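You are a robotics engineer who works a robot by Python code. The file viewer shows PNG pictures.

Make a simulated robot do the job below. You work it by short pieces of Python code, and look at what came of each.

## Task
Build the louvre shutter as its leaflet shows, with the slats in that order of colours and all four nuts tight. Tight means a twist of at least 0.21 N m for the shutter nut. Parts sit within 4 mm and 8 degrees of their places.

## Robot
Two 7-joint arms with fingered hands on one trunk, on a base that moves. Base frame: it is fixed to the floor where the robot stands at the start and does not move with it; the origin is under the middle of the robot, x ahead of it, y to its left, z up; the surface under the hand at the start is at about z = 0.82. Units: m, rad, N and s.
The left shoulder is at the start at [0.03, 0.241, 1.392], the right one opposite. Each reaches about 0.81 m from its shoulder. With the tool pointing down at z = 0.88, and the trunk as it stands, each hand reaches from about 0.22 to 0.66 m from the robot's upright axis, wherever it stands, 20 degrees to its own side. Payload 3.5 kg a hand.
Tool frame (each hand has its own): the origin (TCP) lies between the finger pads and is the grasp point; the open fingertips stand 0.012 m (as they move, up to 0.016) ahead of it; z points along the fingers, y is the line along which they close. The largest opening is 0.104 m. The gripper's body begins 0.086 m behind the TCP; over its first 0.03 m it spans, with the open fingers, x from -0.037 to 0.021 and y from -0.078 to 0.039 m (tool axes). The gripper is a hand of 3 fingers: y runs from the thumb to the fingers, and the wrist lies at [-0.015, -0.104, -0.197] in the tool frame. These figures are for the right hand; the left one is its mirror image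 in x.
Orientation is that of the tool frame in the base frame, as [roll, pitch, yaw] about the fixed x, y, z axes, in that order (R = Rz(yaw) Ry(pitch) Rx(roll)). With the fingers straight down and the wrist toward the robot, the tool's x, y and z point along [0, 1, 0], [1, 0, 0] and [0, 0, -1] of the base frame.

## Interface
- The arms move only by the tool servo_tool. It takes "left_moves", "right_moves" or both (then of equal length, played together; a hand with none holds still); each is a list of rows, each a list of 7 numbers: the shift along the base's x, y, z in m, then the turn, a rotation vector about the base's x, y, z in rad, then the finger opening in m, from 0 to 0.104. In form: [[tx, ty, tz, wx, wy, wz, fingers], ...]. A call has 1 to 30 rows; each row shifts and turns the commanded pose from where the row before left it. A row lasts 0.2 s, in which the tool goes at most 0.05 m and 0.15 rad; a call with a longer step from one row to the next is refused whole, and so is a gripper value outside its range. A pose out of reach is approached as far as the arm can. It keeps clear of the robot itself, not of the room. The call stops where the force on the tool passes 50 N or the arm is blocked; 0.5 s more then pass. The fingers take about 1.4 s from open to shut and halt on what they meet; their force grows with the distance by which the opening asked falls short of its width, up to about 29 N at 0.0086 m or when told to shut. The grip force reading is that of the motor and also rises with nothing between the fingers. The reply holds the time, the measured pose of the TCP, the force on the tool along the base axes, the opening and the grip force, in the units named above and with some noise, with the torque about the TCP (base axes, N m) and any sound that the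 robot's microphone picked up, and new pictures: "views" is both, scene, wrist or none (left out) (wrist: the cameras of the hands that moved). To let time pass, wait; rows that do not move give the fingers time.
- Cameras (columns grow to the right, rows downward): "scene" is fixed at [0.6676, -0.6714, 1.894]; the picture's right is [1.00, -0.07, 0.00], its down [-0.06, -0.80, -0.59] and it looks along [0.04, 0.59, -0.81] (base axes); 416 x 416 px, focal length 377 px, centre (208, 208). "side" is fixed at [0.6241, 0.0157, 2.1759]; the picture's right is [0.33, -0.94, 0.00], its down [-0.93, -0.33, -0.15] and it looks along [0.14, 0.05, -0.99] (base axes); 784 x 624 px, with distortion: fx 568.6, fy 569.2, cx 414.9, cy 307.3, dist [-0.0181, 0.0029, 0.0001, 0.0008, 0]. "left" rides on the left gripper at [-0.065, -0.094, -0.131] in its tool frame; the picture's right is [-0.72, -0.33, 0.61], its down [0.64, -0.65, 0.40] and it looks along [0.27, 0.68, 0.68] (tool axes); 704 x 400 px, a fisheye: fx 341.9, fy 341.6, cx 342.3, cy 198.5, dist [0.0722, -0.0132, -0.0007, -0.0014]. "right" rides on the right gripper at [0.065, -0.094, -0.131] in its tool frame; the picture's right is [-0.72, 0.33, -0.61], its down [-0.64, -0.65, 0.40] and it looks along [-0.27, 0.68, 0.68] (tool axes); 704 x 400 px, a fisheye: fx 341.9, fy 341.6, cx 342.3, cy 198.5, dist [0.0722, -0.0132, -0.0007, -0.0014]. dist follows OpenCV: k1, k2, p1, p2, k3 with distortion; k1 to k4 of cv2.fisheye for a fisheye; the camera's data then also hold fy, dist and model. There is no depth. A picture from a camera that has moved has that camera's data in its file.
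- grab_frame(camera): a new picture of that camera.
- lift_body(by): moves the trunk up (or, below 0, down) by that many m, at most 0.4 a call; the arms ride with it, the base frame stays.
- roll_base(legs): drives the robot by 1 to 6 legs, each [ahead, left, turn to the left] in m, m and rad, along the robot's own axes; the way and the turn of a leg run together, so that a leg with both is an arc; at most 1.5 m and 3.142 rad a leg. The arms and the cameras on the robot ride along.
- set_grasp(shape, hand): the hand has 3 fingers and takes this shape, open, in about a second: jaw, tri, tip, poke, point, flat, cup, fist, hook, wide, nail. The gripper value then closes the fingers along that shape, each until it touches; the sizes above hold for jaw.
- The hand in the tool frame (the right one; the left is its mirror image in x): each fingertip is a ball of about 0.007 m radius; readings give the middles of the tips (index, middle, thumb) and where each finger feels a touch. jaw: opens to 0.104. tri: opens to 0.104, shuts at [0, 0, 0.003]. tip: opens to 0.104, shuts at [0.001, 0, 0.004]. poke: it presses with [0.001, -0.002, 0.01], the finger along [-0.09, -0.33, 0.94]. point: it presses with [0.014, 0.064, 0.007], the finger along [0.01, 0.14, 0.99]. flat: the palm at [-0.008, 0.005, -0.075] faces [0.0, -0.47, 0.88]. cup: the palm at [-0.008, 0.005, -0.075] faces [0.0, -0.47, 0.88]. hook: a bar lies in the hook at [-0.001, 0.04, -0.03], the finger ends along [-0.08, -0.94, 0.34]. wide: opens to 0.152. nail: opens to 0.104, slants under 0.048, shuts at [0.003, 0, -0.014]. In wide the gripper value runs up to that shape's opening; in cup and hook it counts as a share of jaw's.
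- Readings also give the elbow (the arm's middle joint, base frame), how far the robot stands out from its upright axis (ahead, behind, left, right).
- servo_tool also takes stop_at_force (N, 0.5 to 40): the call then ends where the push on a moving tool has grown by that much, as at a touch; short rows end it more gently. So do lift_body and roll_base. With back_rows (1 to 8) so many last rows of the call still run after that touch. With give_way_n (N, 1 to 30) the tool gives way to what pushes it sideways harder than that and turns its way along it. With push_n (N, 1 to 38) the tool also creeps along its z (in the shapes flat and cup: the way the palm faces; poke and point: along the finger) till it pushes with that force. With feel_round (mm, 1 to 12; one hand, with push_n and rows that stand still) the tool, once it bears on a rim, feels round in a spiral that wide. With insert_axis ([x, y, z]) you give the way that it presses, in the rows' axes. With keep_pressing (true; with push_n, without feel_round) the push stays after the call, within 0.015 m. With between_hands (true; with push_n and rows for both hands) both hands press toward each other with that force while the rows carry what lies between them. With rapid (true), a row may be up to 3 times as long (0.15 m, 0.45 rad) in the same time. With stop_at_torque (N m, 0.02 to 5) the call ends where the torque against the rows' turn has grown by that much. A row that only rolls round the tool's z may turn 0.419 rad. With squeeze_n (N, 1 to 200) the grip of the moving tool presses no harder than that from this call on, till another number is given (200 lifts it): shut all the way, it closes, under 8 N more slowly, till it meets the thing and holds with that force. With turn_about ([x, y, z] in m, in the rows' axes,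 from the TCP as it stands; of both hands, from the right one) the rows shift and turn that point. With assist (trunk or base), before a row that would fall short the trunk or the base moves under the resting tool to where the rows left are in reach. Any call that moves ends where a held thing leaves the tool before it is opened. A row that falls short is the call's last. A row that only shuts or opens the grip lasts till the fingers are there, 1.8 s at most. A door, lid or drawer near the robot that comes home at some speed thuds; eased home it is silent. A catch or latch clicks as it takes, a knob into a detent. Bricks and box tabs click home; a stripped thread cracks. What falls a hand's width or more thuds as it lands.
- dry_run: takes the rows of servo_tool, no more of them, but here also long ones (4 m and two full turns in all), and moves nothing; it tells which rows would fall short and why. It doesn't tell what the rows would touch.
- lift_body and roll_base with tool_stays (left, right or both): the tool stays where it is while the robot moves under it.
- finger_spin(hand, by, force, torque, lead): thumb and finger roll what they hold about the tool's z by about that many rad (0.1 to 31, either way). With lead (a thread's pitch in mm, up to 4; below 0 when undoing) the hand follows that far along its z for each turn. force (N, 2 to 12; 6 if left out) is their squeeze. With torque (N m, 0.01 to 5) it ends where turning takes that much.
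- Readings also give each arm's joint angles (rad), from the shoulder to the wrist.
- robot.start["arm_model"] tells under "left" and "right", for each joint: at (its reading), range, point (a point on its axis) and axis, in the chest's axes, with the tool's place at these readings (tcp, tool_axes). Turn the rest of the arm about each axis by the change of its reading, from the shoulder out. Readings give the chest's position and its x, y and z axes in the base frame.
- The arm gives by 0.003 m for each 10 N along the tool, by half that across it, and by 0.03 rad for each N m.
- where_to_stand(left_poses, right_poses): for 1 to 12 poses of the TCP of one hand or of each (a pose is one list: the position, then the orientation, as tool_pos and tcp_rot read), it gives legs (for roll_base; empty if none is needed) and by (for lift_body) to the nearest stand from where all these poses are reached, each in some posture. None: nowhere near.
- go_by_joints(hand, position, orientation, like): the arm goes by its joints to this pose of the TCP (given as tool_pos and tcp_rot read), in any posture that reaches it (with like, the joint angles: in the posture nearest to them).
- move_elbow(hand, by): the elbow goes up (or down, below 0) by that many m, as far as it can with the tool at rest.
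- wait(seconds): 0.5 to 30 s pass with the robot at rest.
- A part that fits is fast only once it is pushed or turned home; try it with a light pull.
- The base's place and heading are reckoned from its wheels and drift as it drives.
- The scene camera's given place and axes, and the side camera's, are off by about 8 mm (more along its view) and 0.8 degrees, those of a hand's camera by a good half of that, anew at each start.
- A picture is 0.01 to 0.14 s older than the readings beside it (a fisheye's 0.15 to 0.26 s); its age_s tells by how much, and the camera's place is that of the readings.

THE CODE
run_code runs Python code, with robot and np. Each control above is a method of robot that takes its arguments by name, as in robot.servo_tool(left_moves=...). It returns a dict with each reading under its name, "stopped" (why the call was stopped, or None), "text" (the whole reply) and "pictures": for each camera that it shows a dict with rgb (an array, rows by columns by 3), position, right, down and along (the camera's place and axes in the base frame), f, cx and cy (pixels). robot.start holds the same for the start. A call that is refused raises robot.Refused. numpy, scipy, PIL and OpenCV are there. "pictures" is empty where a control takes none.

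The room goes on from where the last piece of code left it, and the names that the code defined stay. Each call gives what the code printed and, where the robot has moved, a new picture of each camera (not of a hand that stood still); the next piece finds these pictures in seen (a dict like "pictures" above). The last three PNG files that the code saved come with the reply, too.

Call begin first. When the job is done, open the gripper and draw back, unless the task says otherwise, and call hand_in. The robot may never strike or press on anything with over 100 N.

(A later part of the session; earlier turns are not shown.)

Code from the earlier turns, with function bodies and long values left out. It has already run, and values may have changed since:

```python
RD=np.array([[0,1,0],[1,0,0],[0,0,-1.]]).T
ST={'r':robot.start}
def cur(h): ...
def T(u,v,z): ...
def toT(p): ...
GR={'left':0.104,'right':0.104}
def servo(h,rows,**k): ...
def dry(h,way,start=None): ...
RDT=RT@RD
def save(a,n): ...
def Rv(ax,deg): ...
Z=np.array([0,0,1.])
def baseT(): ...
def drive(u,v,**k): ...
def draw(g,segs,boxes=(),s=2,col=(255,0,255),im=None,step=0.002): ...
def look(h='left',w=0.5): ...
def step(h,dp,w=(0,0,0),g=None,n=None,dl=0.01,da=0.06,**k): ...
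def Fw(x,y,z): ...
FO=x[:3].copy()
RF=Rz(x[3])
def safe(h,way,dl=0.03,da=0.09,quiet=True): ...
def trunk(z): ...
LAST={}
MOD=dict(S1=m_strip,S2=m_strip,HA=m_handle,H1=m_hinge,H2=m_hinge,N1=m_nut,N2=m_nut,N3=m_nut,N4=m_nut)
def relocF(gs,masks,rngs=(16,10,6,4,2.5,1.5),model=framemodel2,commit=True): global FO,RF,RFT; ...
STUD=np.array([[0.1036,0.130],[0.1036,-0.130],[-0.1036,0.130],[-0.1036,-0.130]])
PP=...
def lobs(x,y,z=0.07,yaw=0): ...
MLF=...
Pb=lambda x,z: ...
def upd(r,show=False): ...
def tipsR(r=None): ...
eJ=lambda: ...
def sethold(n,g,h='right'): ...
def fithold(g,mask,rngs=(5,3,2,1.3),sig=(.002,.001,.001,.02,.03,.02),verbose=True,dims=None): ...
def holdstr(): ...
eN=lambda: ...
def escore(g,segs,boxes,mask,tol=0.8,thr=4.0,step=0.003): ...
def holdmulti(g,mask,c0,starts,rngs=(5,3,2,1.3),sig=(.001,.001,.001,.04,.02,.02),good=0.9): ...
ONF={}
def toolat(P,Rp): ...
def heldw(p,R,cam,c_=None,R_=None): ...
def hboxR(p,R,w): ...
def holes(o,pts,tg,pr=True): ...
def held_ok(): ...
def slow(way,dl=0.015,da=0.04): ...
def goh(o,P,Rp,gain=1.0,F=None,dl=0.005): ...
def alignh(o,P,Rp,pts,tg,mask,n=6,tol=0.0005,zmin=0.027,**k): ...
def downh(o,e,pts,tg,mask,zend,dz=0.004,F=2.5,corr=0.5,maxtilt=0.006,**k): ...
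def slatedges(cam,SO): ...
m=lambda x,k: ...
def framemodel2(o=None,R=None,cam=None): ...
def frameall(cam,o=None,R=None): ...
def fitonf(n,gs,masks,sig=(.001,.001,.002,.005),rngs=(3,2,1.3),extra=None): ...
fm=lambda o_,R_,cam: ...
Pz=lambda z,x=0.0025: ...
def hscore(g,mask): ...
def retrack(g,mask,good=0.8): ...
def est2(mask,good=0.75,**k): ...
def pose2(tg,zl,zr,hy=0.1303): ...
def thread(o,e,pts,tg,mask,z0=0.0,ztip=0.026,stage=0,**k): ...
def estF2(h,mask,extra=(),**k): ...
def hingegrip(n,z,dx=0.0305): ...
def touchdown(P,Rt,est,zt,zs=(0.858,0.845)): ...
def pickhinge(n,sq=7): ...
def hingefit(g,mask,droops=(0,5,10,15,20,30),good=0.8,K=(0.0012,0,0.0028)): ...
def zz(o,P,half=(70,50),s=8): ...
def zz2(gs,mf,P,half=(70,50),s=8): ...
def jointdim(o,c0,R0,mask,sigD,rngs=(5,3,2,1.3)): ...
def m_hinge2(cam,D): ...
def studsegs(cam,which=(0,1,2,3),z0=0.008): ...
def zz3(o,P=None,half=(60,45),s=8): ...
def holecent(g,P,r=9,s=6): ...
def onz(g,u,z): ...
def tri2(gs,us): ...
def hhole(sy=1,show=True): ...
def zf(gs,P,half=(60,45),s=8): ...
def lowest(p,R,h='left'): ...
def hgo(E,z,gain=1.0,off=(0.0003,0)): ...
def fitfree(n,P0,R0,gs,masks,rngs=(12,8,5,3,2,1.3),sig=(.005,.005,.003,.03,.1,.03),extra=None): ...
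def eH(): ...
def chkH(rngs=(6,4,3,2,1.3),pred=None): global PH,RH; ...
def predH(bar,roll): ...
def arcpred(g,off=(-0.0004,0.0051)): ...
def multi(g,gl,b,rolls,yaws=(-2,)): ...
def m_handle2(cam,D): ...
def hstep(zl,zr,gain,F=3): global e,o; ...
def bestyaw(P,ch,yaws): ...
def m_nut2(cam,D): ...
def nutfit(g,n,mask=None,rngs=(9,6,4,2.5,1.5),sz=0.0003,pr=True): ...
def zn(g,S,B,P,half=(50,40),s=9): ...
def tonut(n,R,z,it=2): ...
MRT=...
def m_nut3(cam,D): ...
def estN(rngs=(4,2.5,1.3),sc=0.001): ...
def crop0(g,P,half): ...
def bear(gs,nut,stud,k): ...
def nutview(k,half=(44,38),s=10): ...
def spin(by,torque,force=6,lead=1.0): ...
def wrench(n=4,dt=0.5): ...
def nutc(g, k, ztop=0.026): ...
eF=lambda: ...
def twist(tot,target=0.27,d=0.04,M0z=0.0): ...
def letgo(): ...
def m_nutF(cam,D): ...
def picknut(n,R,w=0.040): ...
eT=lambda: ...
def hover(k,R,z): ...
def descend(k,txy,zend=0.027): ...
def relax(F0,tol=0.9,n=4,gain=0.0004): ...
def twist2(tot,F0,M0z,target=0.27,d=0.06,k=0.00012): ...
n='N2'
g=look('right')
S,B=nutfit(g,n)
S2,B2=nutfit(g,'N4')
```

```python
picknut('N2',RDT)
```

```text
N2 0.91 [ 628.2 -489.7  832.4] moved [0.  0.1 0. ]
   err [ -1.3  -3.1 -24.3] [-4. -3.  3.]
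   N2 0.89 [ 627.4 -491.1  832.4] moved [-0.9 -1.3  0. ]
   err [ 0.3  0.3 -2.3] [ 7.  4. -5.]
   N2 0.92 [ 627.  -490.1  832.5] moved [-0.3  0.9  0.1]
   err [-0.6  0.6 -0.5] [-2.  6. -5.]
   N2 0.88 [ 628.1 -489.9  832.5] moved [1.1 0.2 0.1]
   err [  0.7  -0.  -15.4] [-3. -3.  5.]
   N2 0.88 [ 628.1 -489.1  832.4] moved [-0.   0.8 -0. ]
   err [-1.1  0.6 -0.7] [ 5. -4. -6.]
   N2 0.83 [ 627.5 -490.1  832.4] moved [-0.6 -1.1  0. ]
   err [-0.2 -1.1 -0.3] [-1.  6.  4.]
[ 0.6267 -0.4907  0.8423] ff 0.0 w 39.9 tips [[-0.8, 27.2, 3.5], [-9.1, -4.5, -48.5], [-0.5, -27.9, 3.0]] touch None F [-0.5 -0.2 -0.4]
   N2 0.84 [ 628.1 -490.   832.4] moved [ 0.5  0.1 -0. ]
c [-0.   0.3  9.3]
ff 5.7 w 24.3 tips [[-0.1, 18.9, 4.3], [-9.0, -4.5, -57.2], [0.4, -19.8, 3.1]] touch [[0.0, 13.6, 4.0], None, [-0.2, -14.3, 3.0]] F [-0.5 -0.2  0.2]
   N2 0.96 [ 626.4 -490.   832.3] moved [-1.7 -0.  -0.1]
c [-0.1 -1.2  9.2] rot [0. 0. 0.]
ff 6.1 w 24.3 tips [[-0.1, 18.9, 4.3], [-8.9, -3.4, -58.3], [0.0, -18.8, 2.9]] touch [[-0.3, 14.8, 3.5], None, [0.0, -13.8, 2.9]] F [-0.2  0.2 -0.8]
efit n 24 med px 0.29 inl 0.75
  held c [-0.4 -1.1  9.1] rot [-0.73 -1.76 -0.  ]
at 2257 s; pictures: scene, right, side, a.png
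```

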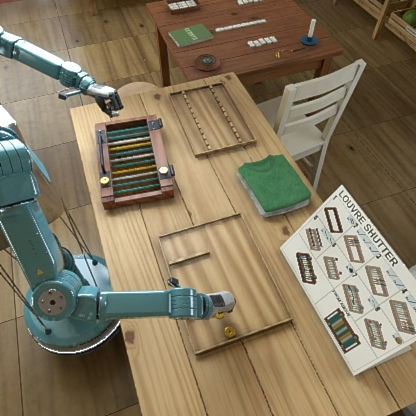

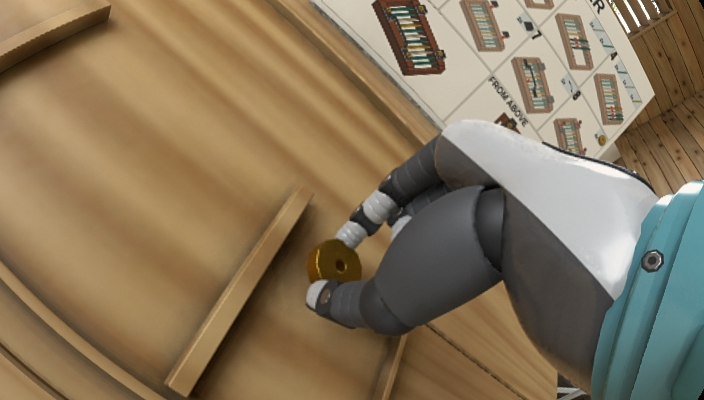

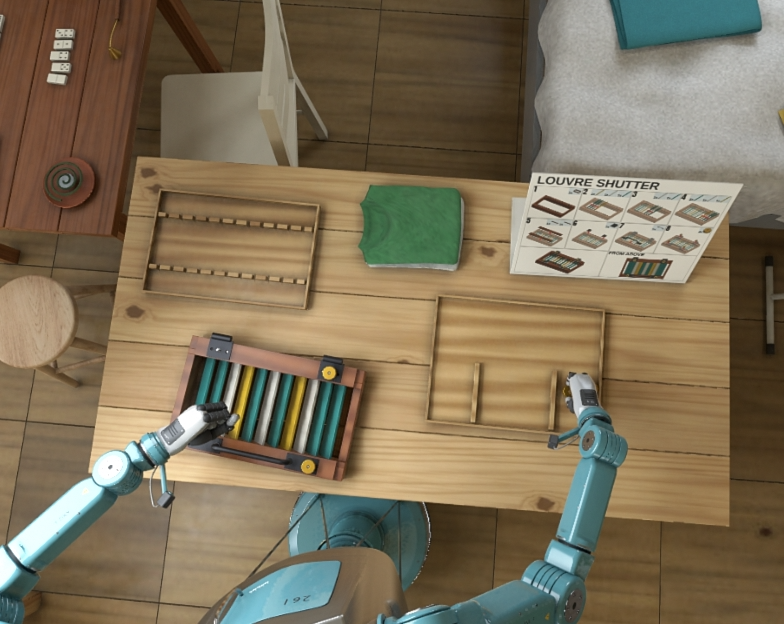

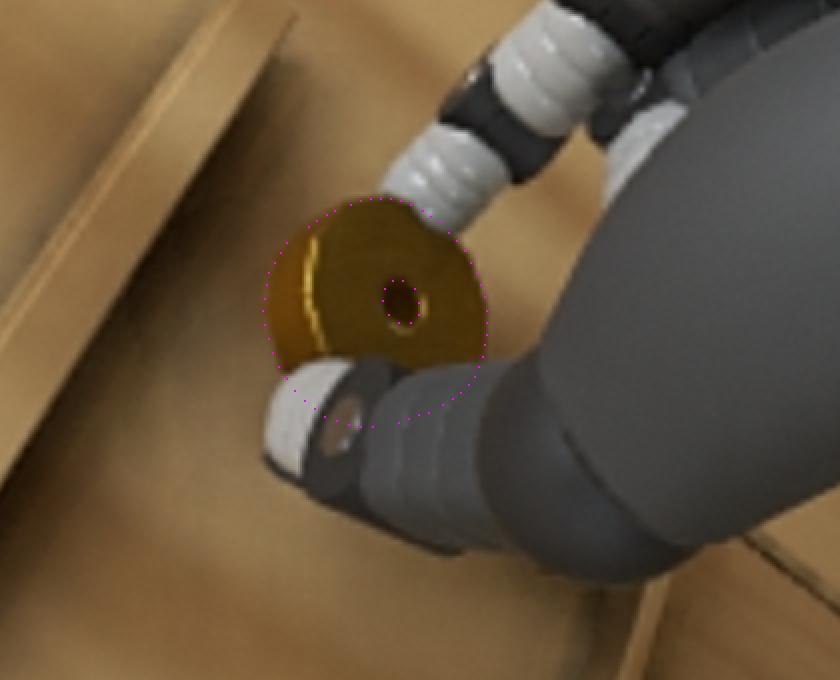

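```python
p,R=cur('right');slow([(p+[0,0,0.06],R),(T(0.60,-0.35,0.975),RDT),(T(0.58,-0.10,0.985),RDT)],dl=0.015)
print(toT(Fw(*STUD[2],0)),toT(Fw(*STUD[0],0)),toT(Fw(*STUD[3],0)),toT(Fw(*STUD[1],0)))
b=baseT()
def tst(k,cand,zc,yaws,h='right',pose=None):
    sh=T(b[0]-cand[0],b[1]-cand[1],0)+[0,0,ST['r']['chest position'][2]-zc]
    if h=='right':
        way=[(Fw(*STUD[k],0.09)+sh,RF@Rv(Z,yaws[0])@RD)]+[(Fw(*STUD[k],0.025)+sh,RF@Rv(Z,y)@RD) for y in yaws]
    else: way=[(pose[0]+sh,pose[1])]
    return dry(h,way).split('\n')[0][:170]
for cand in [(0.08,0.25),(0.08,0.33),(0.10,0.38),(0.06,0.38)]:
    print(cand,'st2',tst(2,cand,1.345,(15,35,-30)));print('      st0',tst(0,cand,1.33,(90,110,70)))
    print('      L2',tst(2,cand,1.345,0,'left',lobs(-0.10,0.30,0.09)));print('      L0',tst(2,cand,1.33,0,'left',lobs(0.04,0.30,0.08)))
```

```text
[0.4623 0.3407 0.8661] [0.6673 0.313  0.8661] [0.4274 0.0828 0.8661] [0.6323 0.0549 0.8661]
(0.08, 0.25) st2 every row is in reach
      st0 every row is in reach
      L2 every row is in reach
      L0 left hand would fall short: row 4 (row 4: the arm is stretched; short by 0.01 m and 0.0 rad; the last pose is in reach with the trunk moved by -0.1 m; with assist the rob
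(0.08, 0.33) st2 every row is in reach
      st0 every row is in reach
      L2 every row is in reach
      L0 every row is in reach
(0.1, 0.38) st2 every row is in reach
      st0 every row is in reach
      L2 every row is in reach
      L0 every row is in reach
(0.06, 0.38) st2 every row is in reach
      st0 every row is in reach
      L2 every row is in reach
      L0 every row is in reach
at 2265 s; pictures: scene, right, side
```

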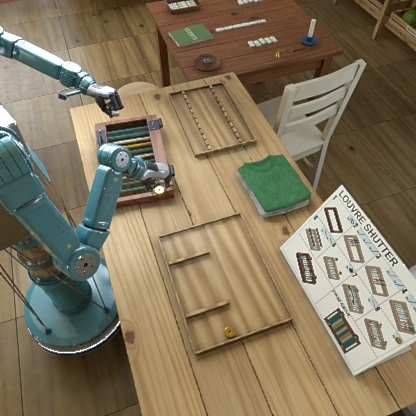

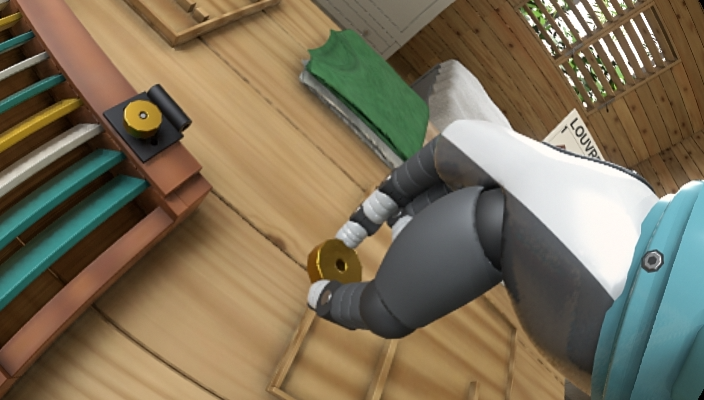

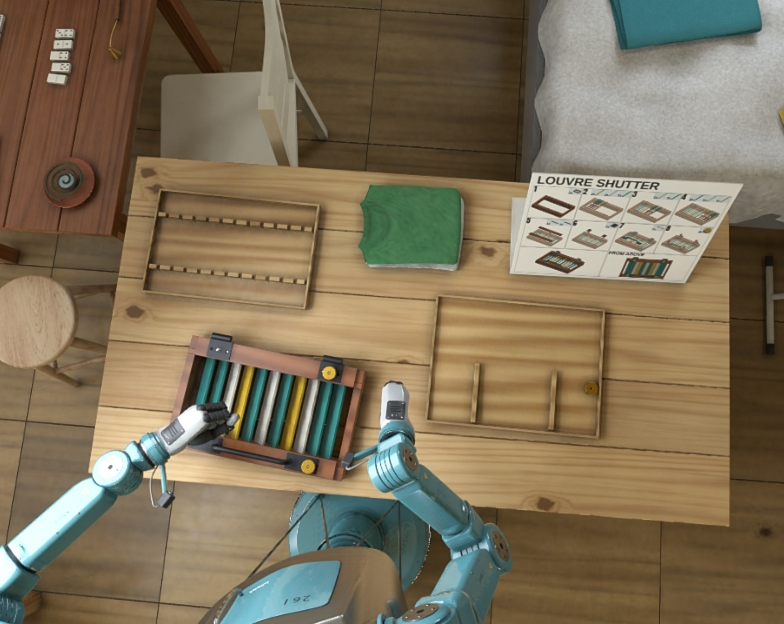

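```python
trunk(1.345);drive(0.07,0.33);held_ok()
print(toT(cur('right')[0]),toT(cur('left')[0]))
safe('left',[lobs(-0.10,0.32,0.16),lobs(-0.10,0.30,0.09)],dl=0.02)
R15=RF@Rv(Z,15)@RD
slow([(Fw(-0.08,0.09,0.12),R15),(Fw(*STUD[2],0.10),R15)],dl=0.012)
g=look('right');gl=look('left')
ims=relocF([g,gl],[MRT,MLF],model=fm,rngs=(7,5,4,3,2,1.5),commit=False)
save(np.vstack(ims),'a.png')
```

```text
chest [0.1316, 0.0628, 1.3462]
base [ 0.0652  0.3367 20.3515]
[0.5199 0.2101 1.0111] [0.4786 0.5219 1.0566]
efit n 2409 med px 0.33 inl 0.75
[-0.71 -1.07  0.33] -0.123 [[-0.  -0.2  0.3 -0.1  6.2 -1. ]
 [ 0.   0.2 -0.5 -0.   4.6  1.1]]
at 2275 s; pictures: scene, right, left, side, a.png
```

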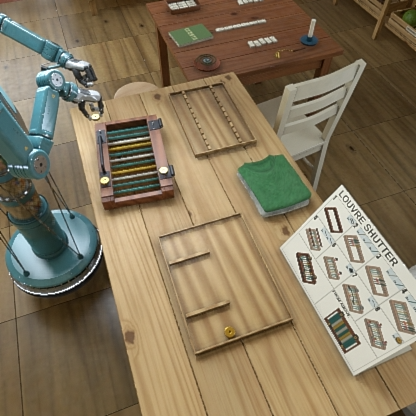

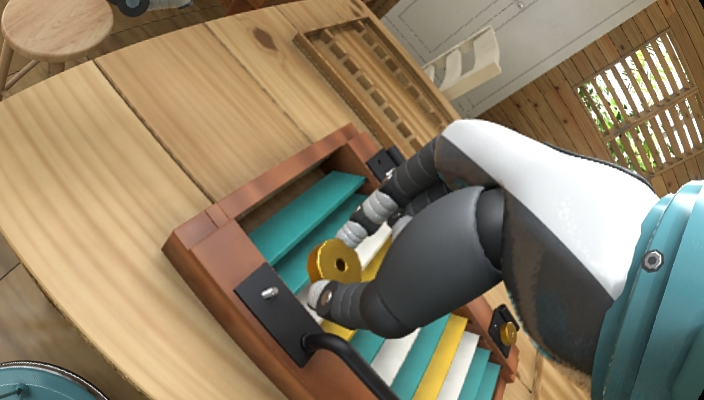

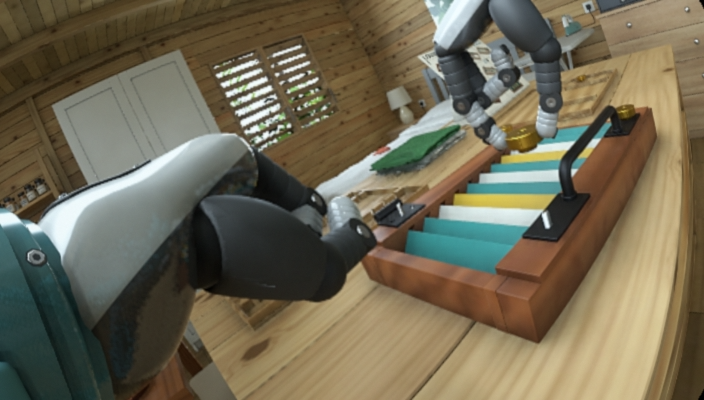

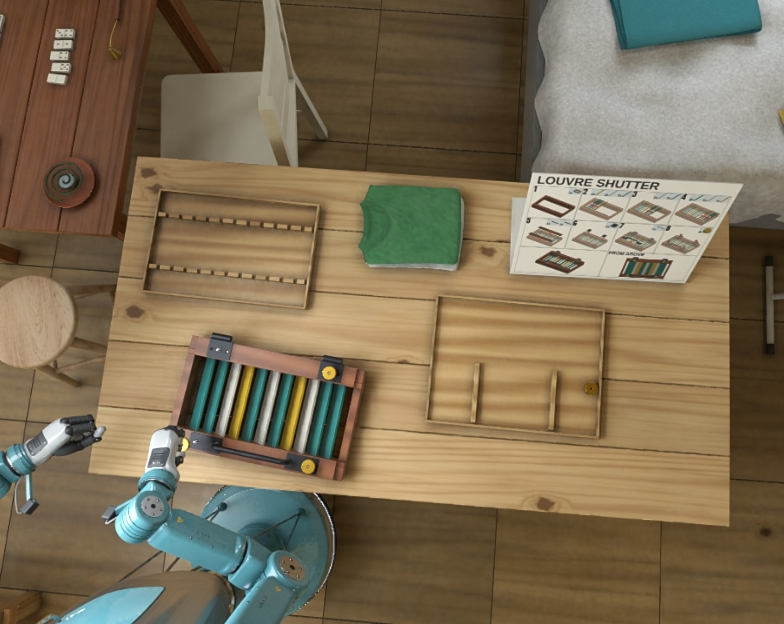

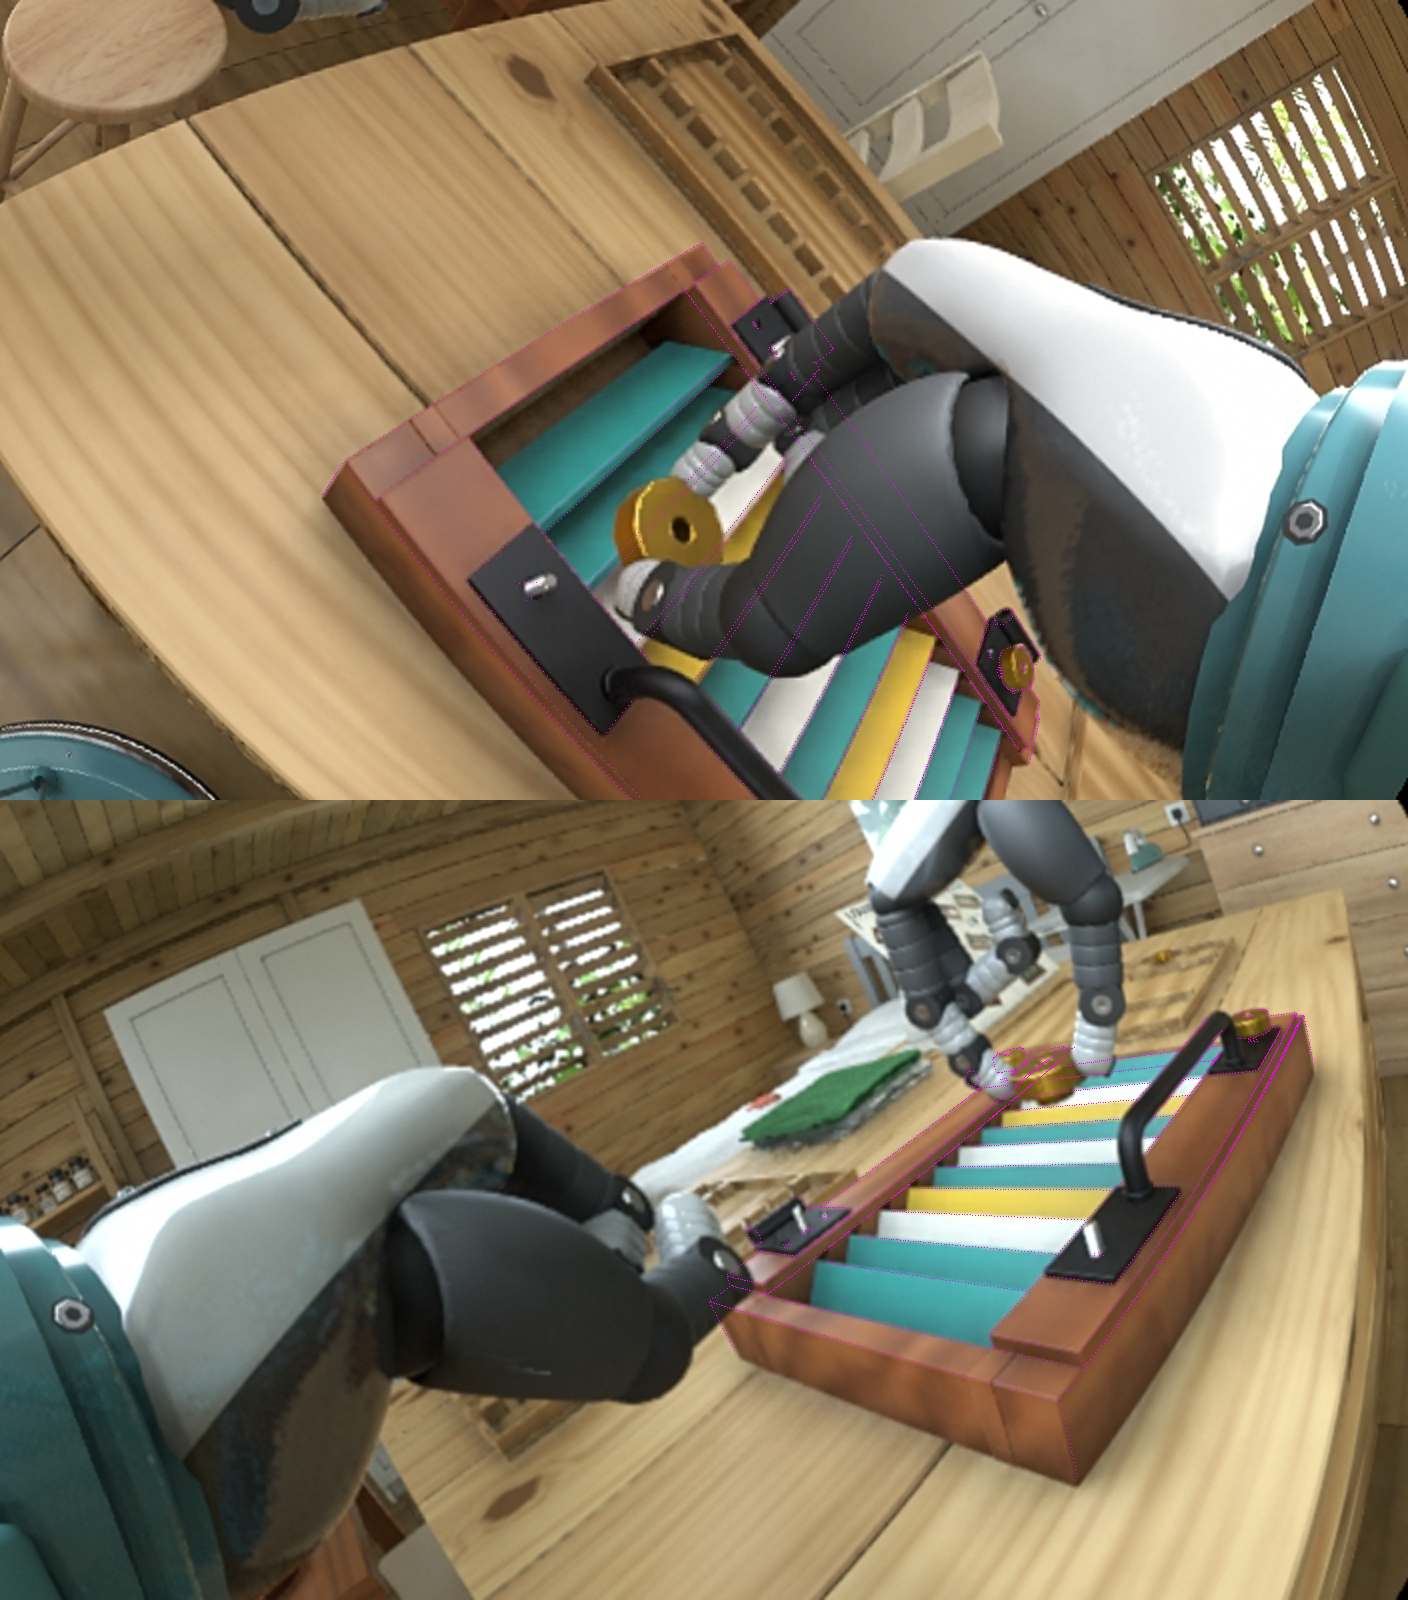

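```python
ims=relocF([g,gl],[MRT,MLF],model=fm,rngs=(7,5,4,3,2,1.5),commit=True)
R15=RF@Rv(Z,15)@RD
safe('left',[lobs(-0.10,0.275,0.075)],dl=0.015)
hover(2,R15,0.062);hover(2,R15,0.050);hover(2,R15,0.046);print(holdstr())
gs=nutview(2)
```

```text
efit n 2409 med px 0.33 inl 0.75
[-0.71 -1.07  0.33] -0.123 [[-0.  -0.2  0.3 -0.1  6.2 -1. ]
 [ 0.   0.2 -0.5 -0.   4.6  1.1]]
  held c [-0.4 -0.8  9.2] rot [-0.13 -1.18 -0.01]
  held c [-0.2 -1.3  9.1] rot [-0.04 -0.69 -0.01]
  held c [ 0.5 -1.3  9.1] rot [ 0.32 -0.98 -0.01]
c [ 0.5 -1.3  9.1] rot [ 0.32 -0.98 -0.01]
tcp [ 1.3 -0.7 45.4] kin [ 1.5 -0.7 46. ] tilt [ 0.2 -0.2] ff 5.8 w 25.7 tips [[-0.1, 18.9, 4.3], [-9.7, -2.1, -59.3], [-0.5, -20.0, 1.9]] touch [[0.4, 14.4, 4.0], None, [0.2, -14.5, 1.3]] F [ 0.3 -0.4 -0.6]
at 2283 s; pictures: scene, right, left, side, a.png
```

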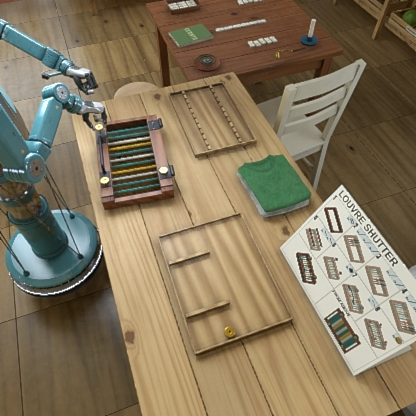

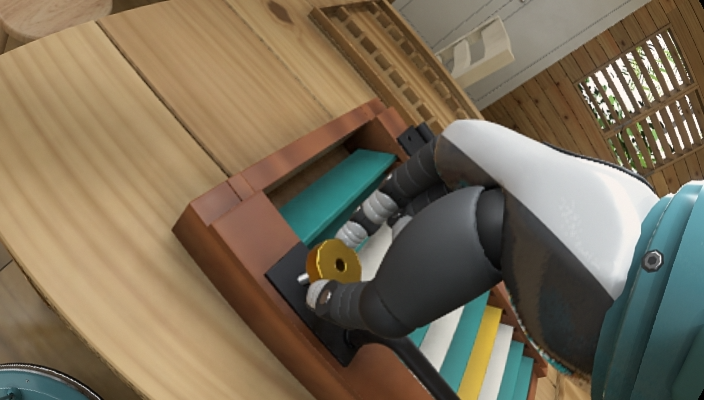

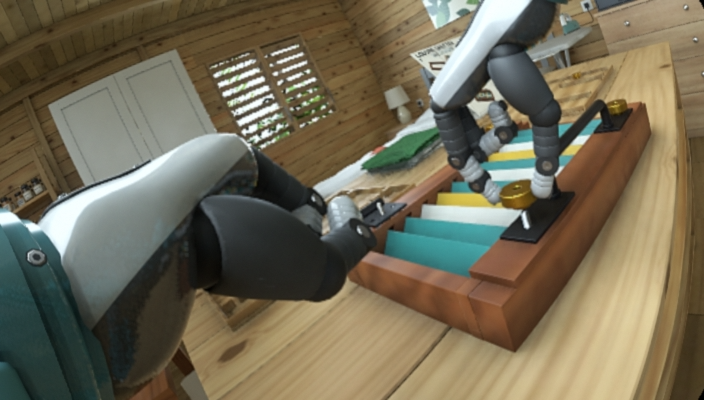

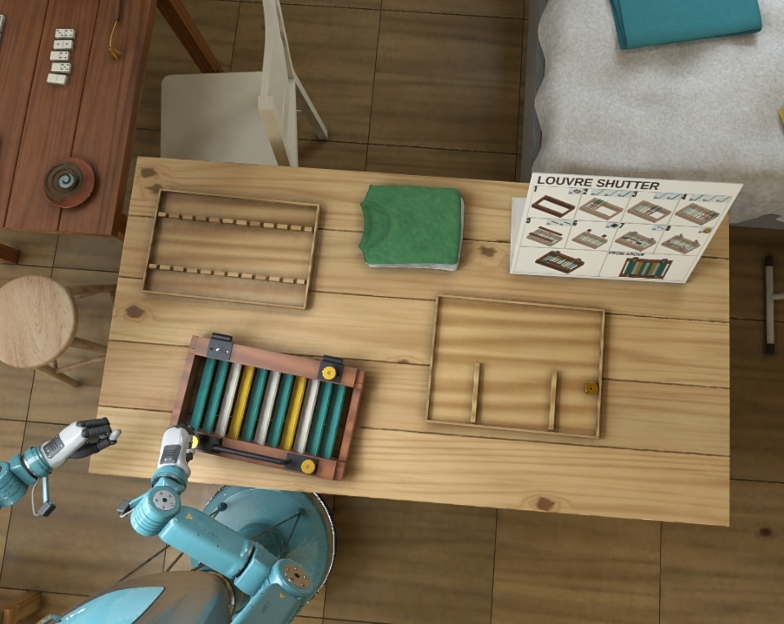

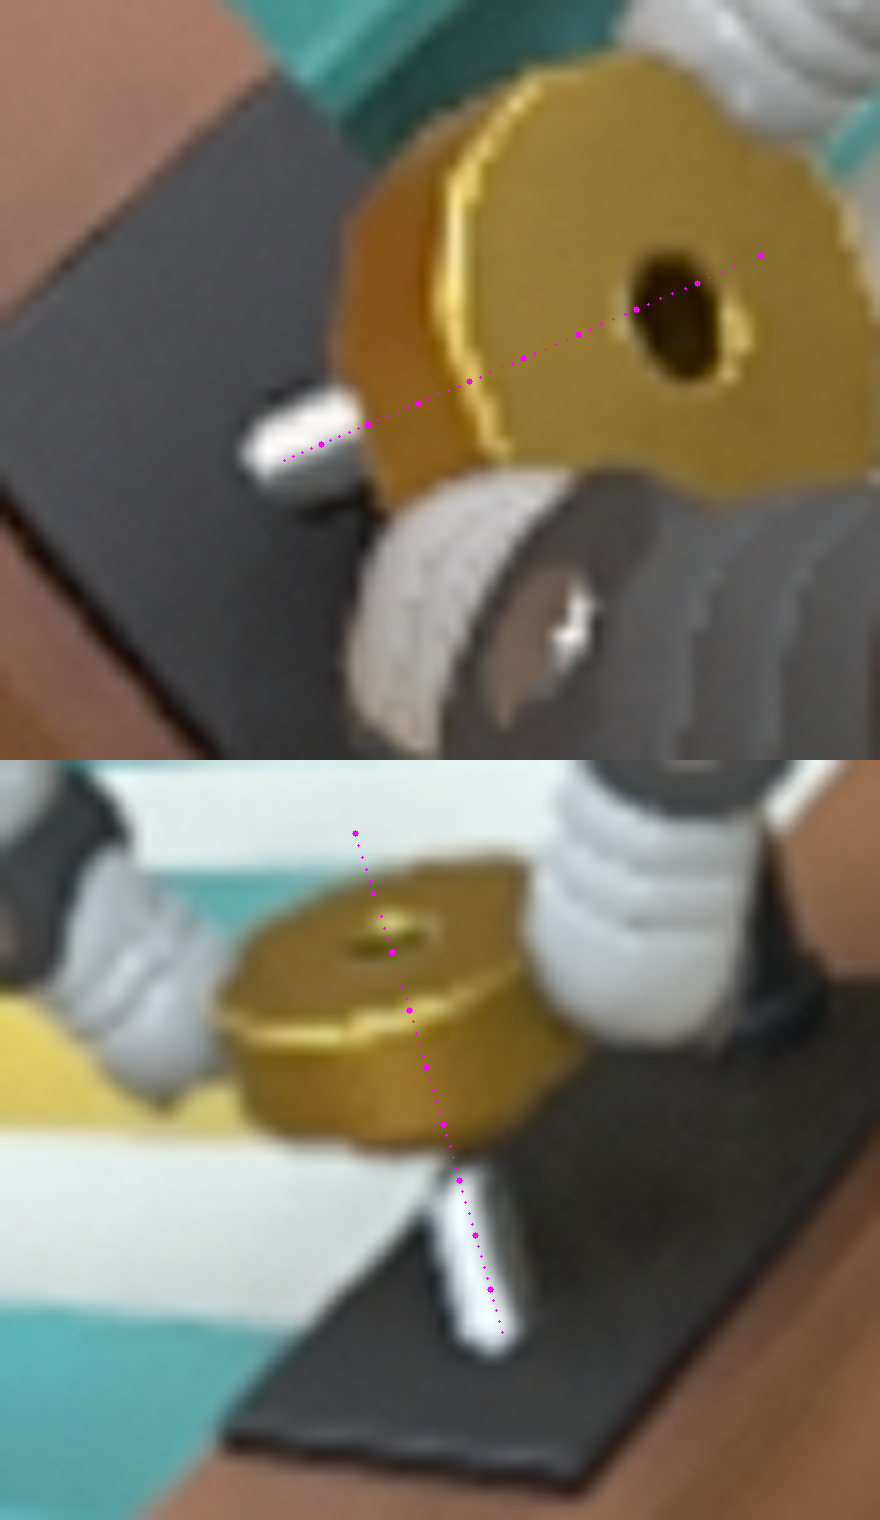

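```python
gs,pk=LAST['nv'];e=bear(gs,[pk(0,680,318),pk(1,392,937)],[pk(0,322,447),pk(1,484,1255)],2);print(e*1000)
t=(RF.T@(gs[0]['p']-FO))[:2]-STUD[2];txy=t-e;print(txy*1000)
print('c from txy',(R15.T@RF@np.r_[-txy,0])*1000)
```

```text
bearing -19.8 D 117 lateral -1.13 stud vs model -0.14
   bearing -52.3 D 250 lateral -0.10 stud vs model -0.23
[ 1.1122 -1.6009]
[0.2061 0.9032]
c from txy [-0.8191 -0.4329  0.    ]
at 2283 s; pictures: none, as the robot has not moved
```

```python
txy=np.array([0.0005,0.0008])
for i in range(3):
    g=eT();t=RF.T@(g['p']-FO);e_=t[:2]-STUD[2]-txy;print((e_*1000).round(1),t[2])
    if np.linalg.norm(e_)<0.0005: break
    step('right',RF@np.r_[-e_*0.7,max(-0.001,0.043-t[2])],dl=0.001,stop_at_force=2)
gs=nutview(2)
```

```text
[ 0.8 -1.4] 0.045516338755905765
[ 0.1 -0.2] 0.04413636492626793
tcp [ 0.6  0.6 44.2] kin [ 1.5 -0.4 45.4] tilt [ 0.3 -0.2] ff 6.5 w 24.7 tips [[-0.1, 18.9, 4.3], [-9.7, -2.1, -59.3], [0.4, -20.2, 3.2]] touch [[0.1, 14.3, 3.6], None, [-0.4, -14.4, 3.2]] F [-0.1  0.  -0.8]
at 2285 s; pictures: scene, side, a.png
```

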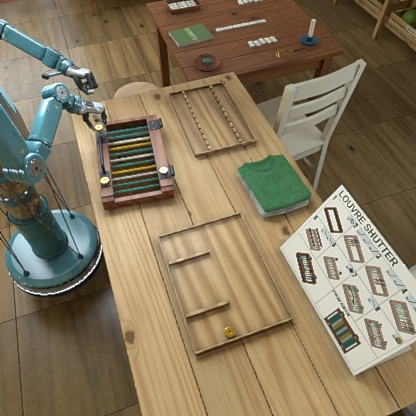

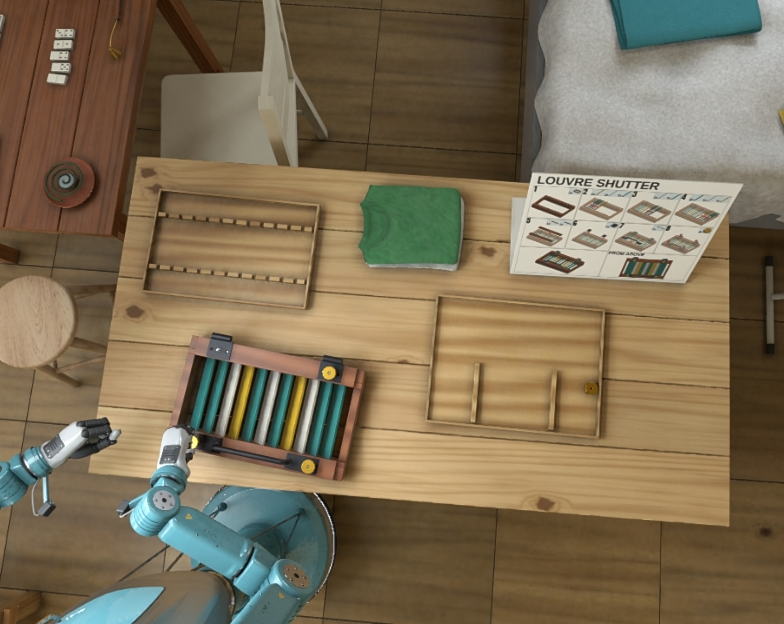

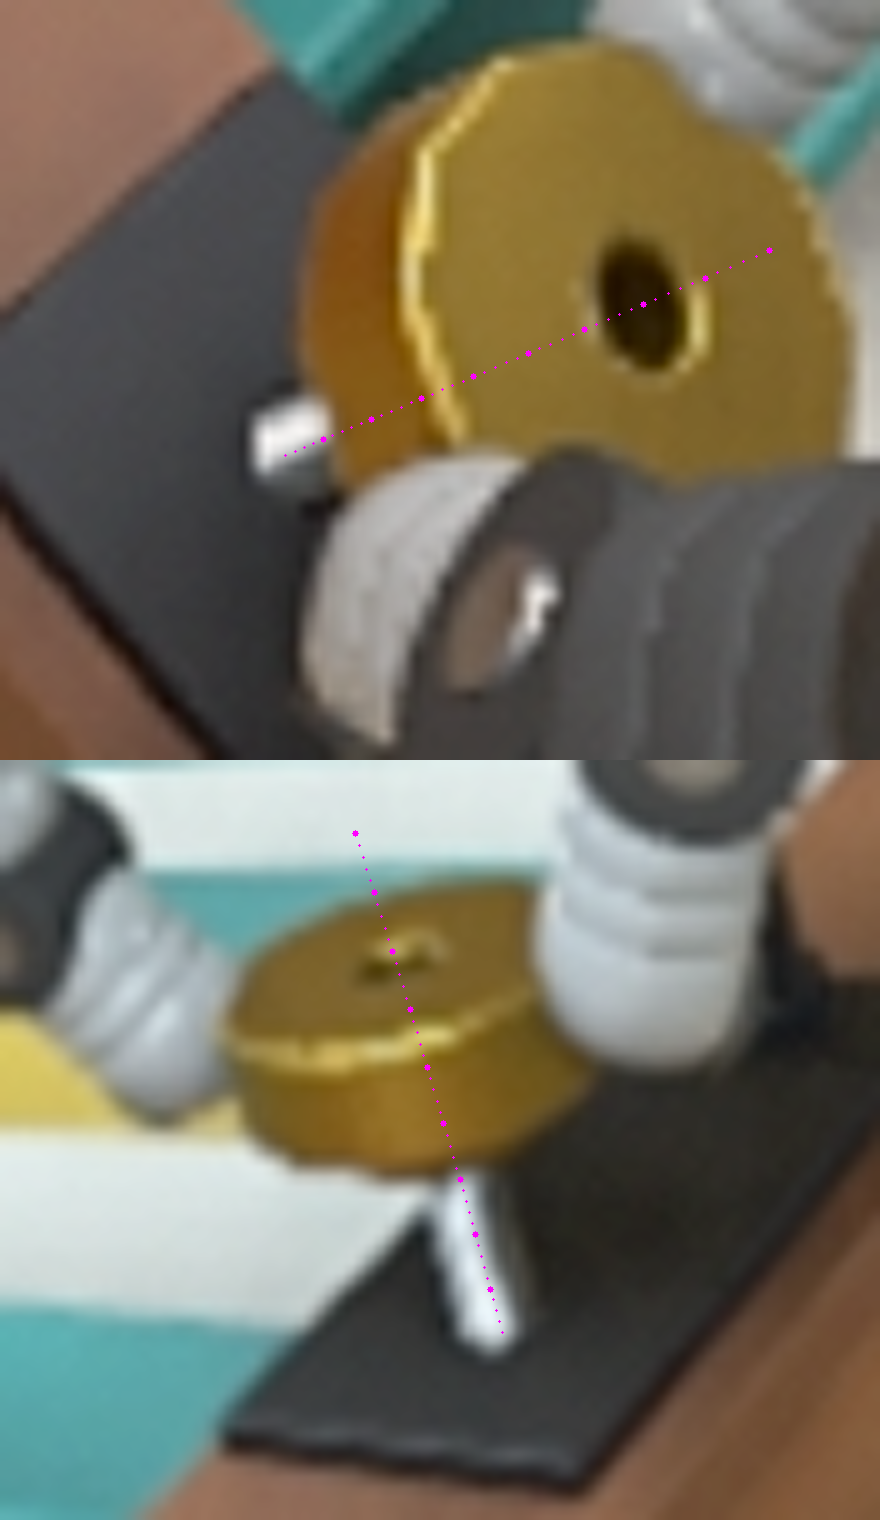

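```python
descend(2,np.array([0.0006,0.0005]));print(wrench(2));gs=nutview(2)
```

```text
z 44.1 err [0.1 0.1] F [ 0.1  0.3 -0.3] [[0.1, 13.2, 4.3], None, [-0.3, -14.3, 3.0]]
  z 41.5 err [-0.1 -0.1] F [ 0.1  0.1 -0.6] [[-0.4, 13.5, 3.7], None, [-0.7, -14.6, 2.8]]
  z 39.8 err [-0.  -0.1] F [-0.2  0.5 -0.9] [[0.9, 14.1, 4.5], None, [-0.4, -12.6, 1.3]]
STOPPED: stopped in row 4 (right hand): the force on the tool changed by as much as was asked; the commanded pose now lies on the row's line, as far along as the tool got
  z 40.1 err [0.2 0.1] F [-0.2  0.   0.7] [[-3.0, 15.0, 9.8], None, [0.0, -12.2, 4.1]]
(array([-0.447 ,  0.1721,  0.47  ]), array([ 0.0378,  0.0204, -0.02  ]))
tcp [ 0.8  0.6 40. ] kin [ 1.6  0.6 40.9] tilt [ 0.2 -0.1] ff 6.0 w 17.0 tips [[1.0, 14.4, 4.3], [-9.7, -2.1, -59.3], [-0.4, -14.7, 2.9]] touch [[-3.4, 14.9, 9.4], None, [0.2, -12.1, 4.0]] F [-0.6  0.7  0.3]
at 2293 s; pictures: scene, right, side, a.png
```

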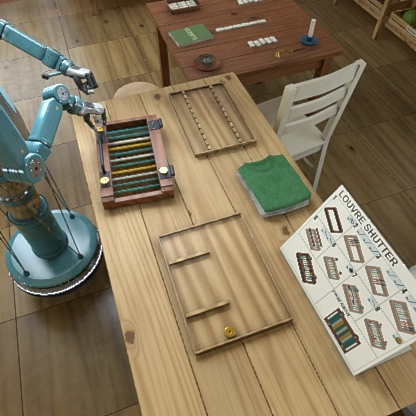

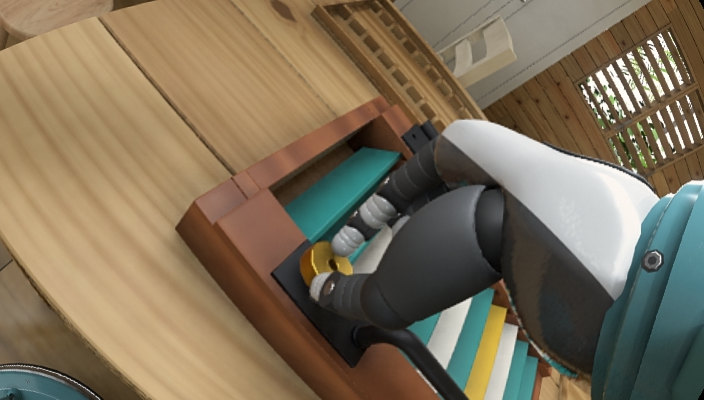

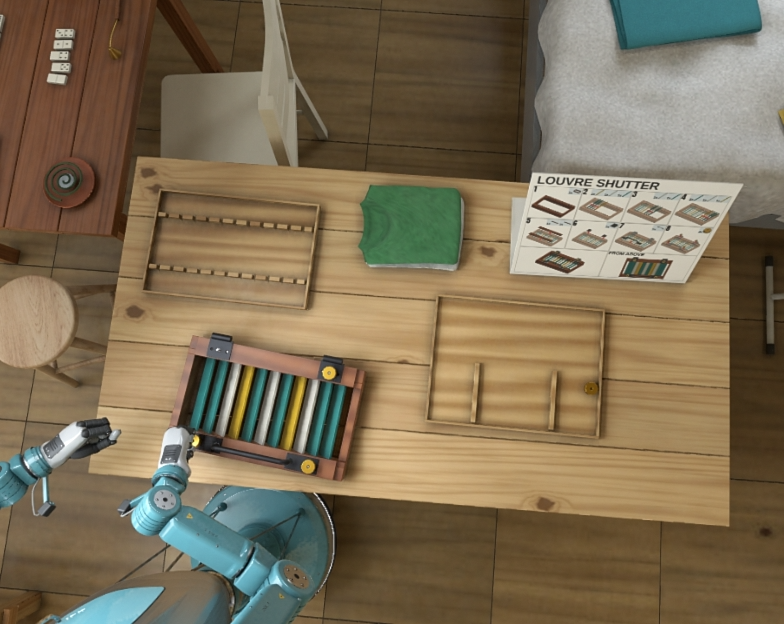

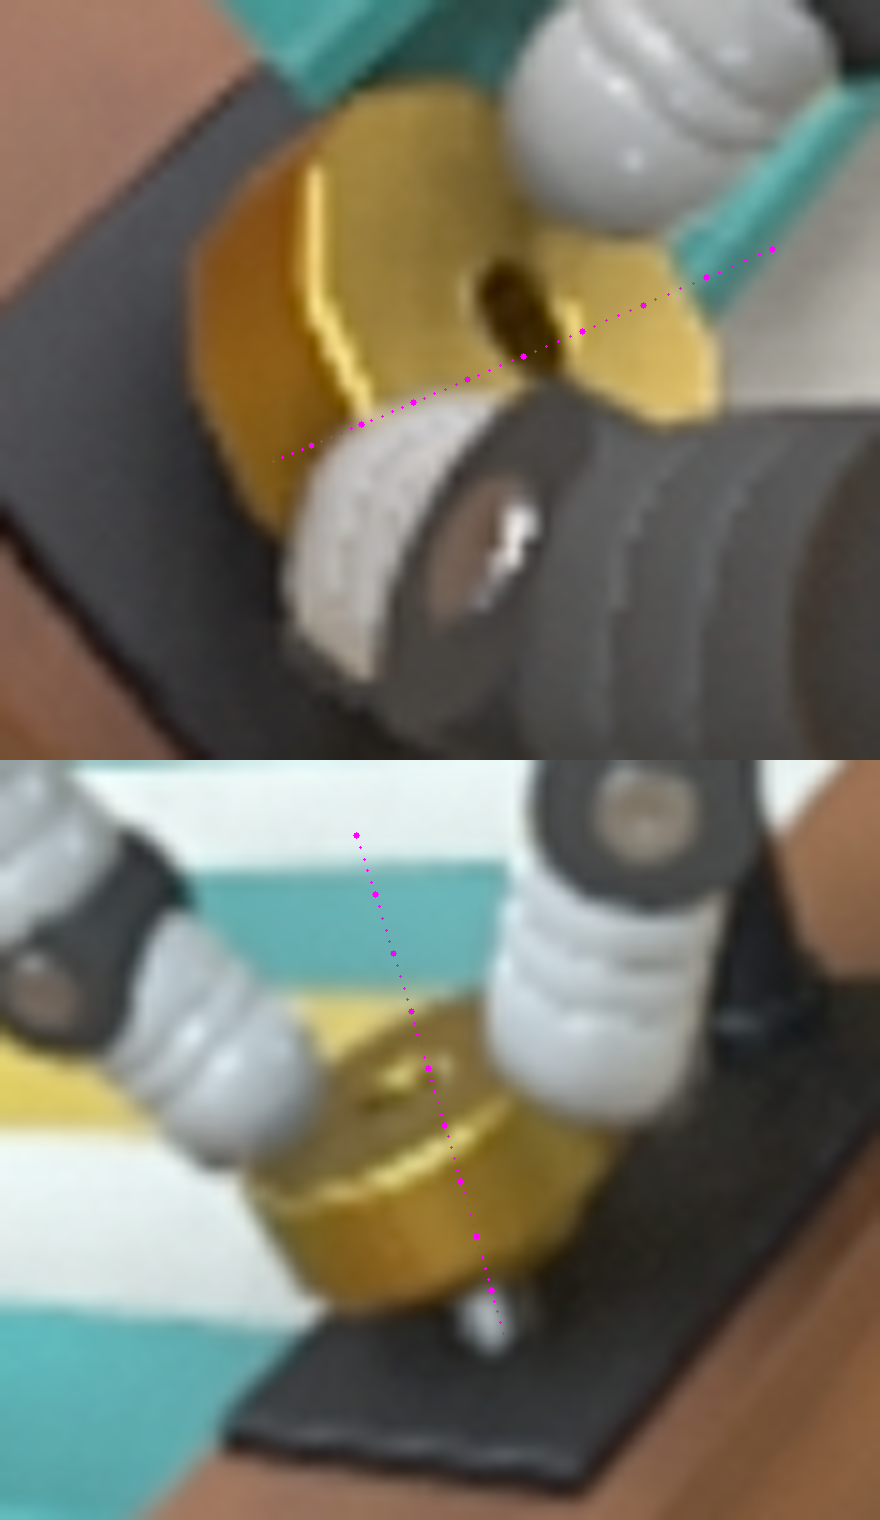

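```python
servo('right',[[0,0,0,0,0,0,0.024],[0,0,0,0,0,0,0.032],[0,0,0,0,0,0,0.040]]);GR['right']=0.040;upd(robot.wait(seconds=1.0));gs=nutview(2)
```

```text
tcp [ 0.8  0.5 40. ] kin [ 1.6  0.5 40.8] tilt [ 0.2 -0.1] ff 0.0 w 40.3 tips [[0.3, 27.3, 3.8], [-9.4, -4.2, -47.6], [0.5, -27.6, 2.8]] touch None F [ 0.4 -0.2  0.2]
at 2297 s; pictures: scene, right, side, a.png
```

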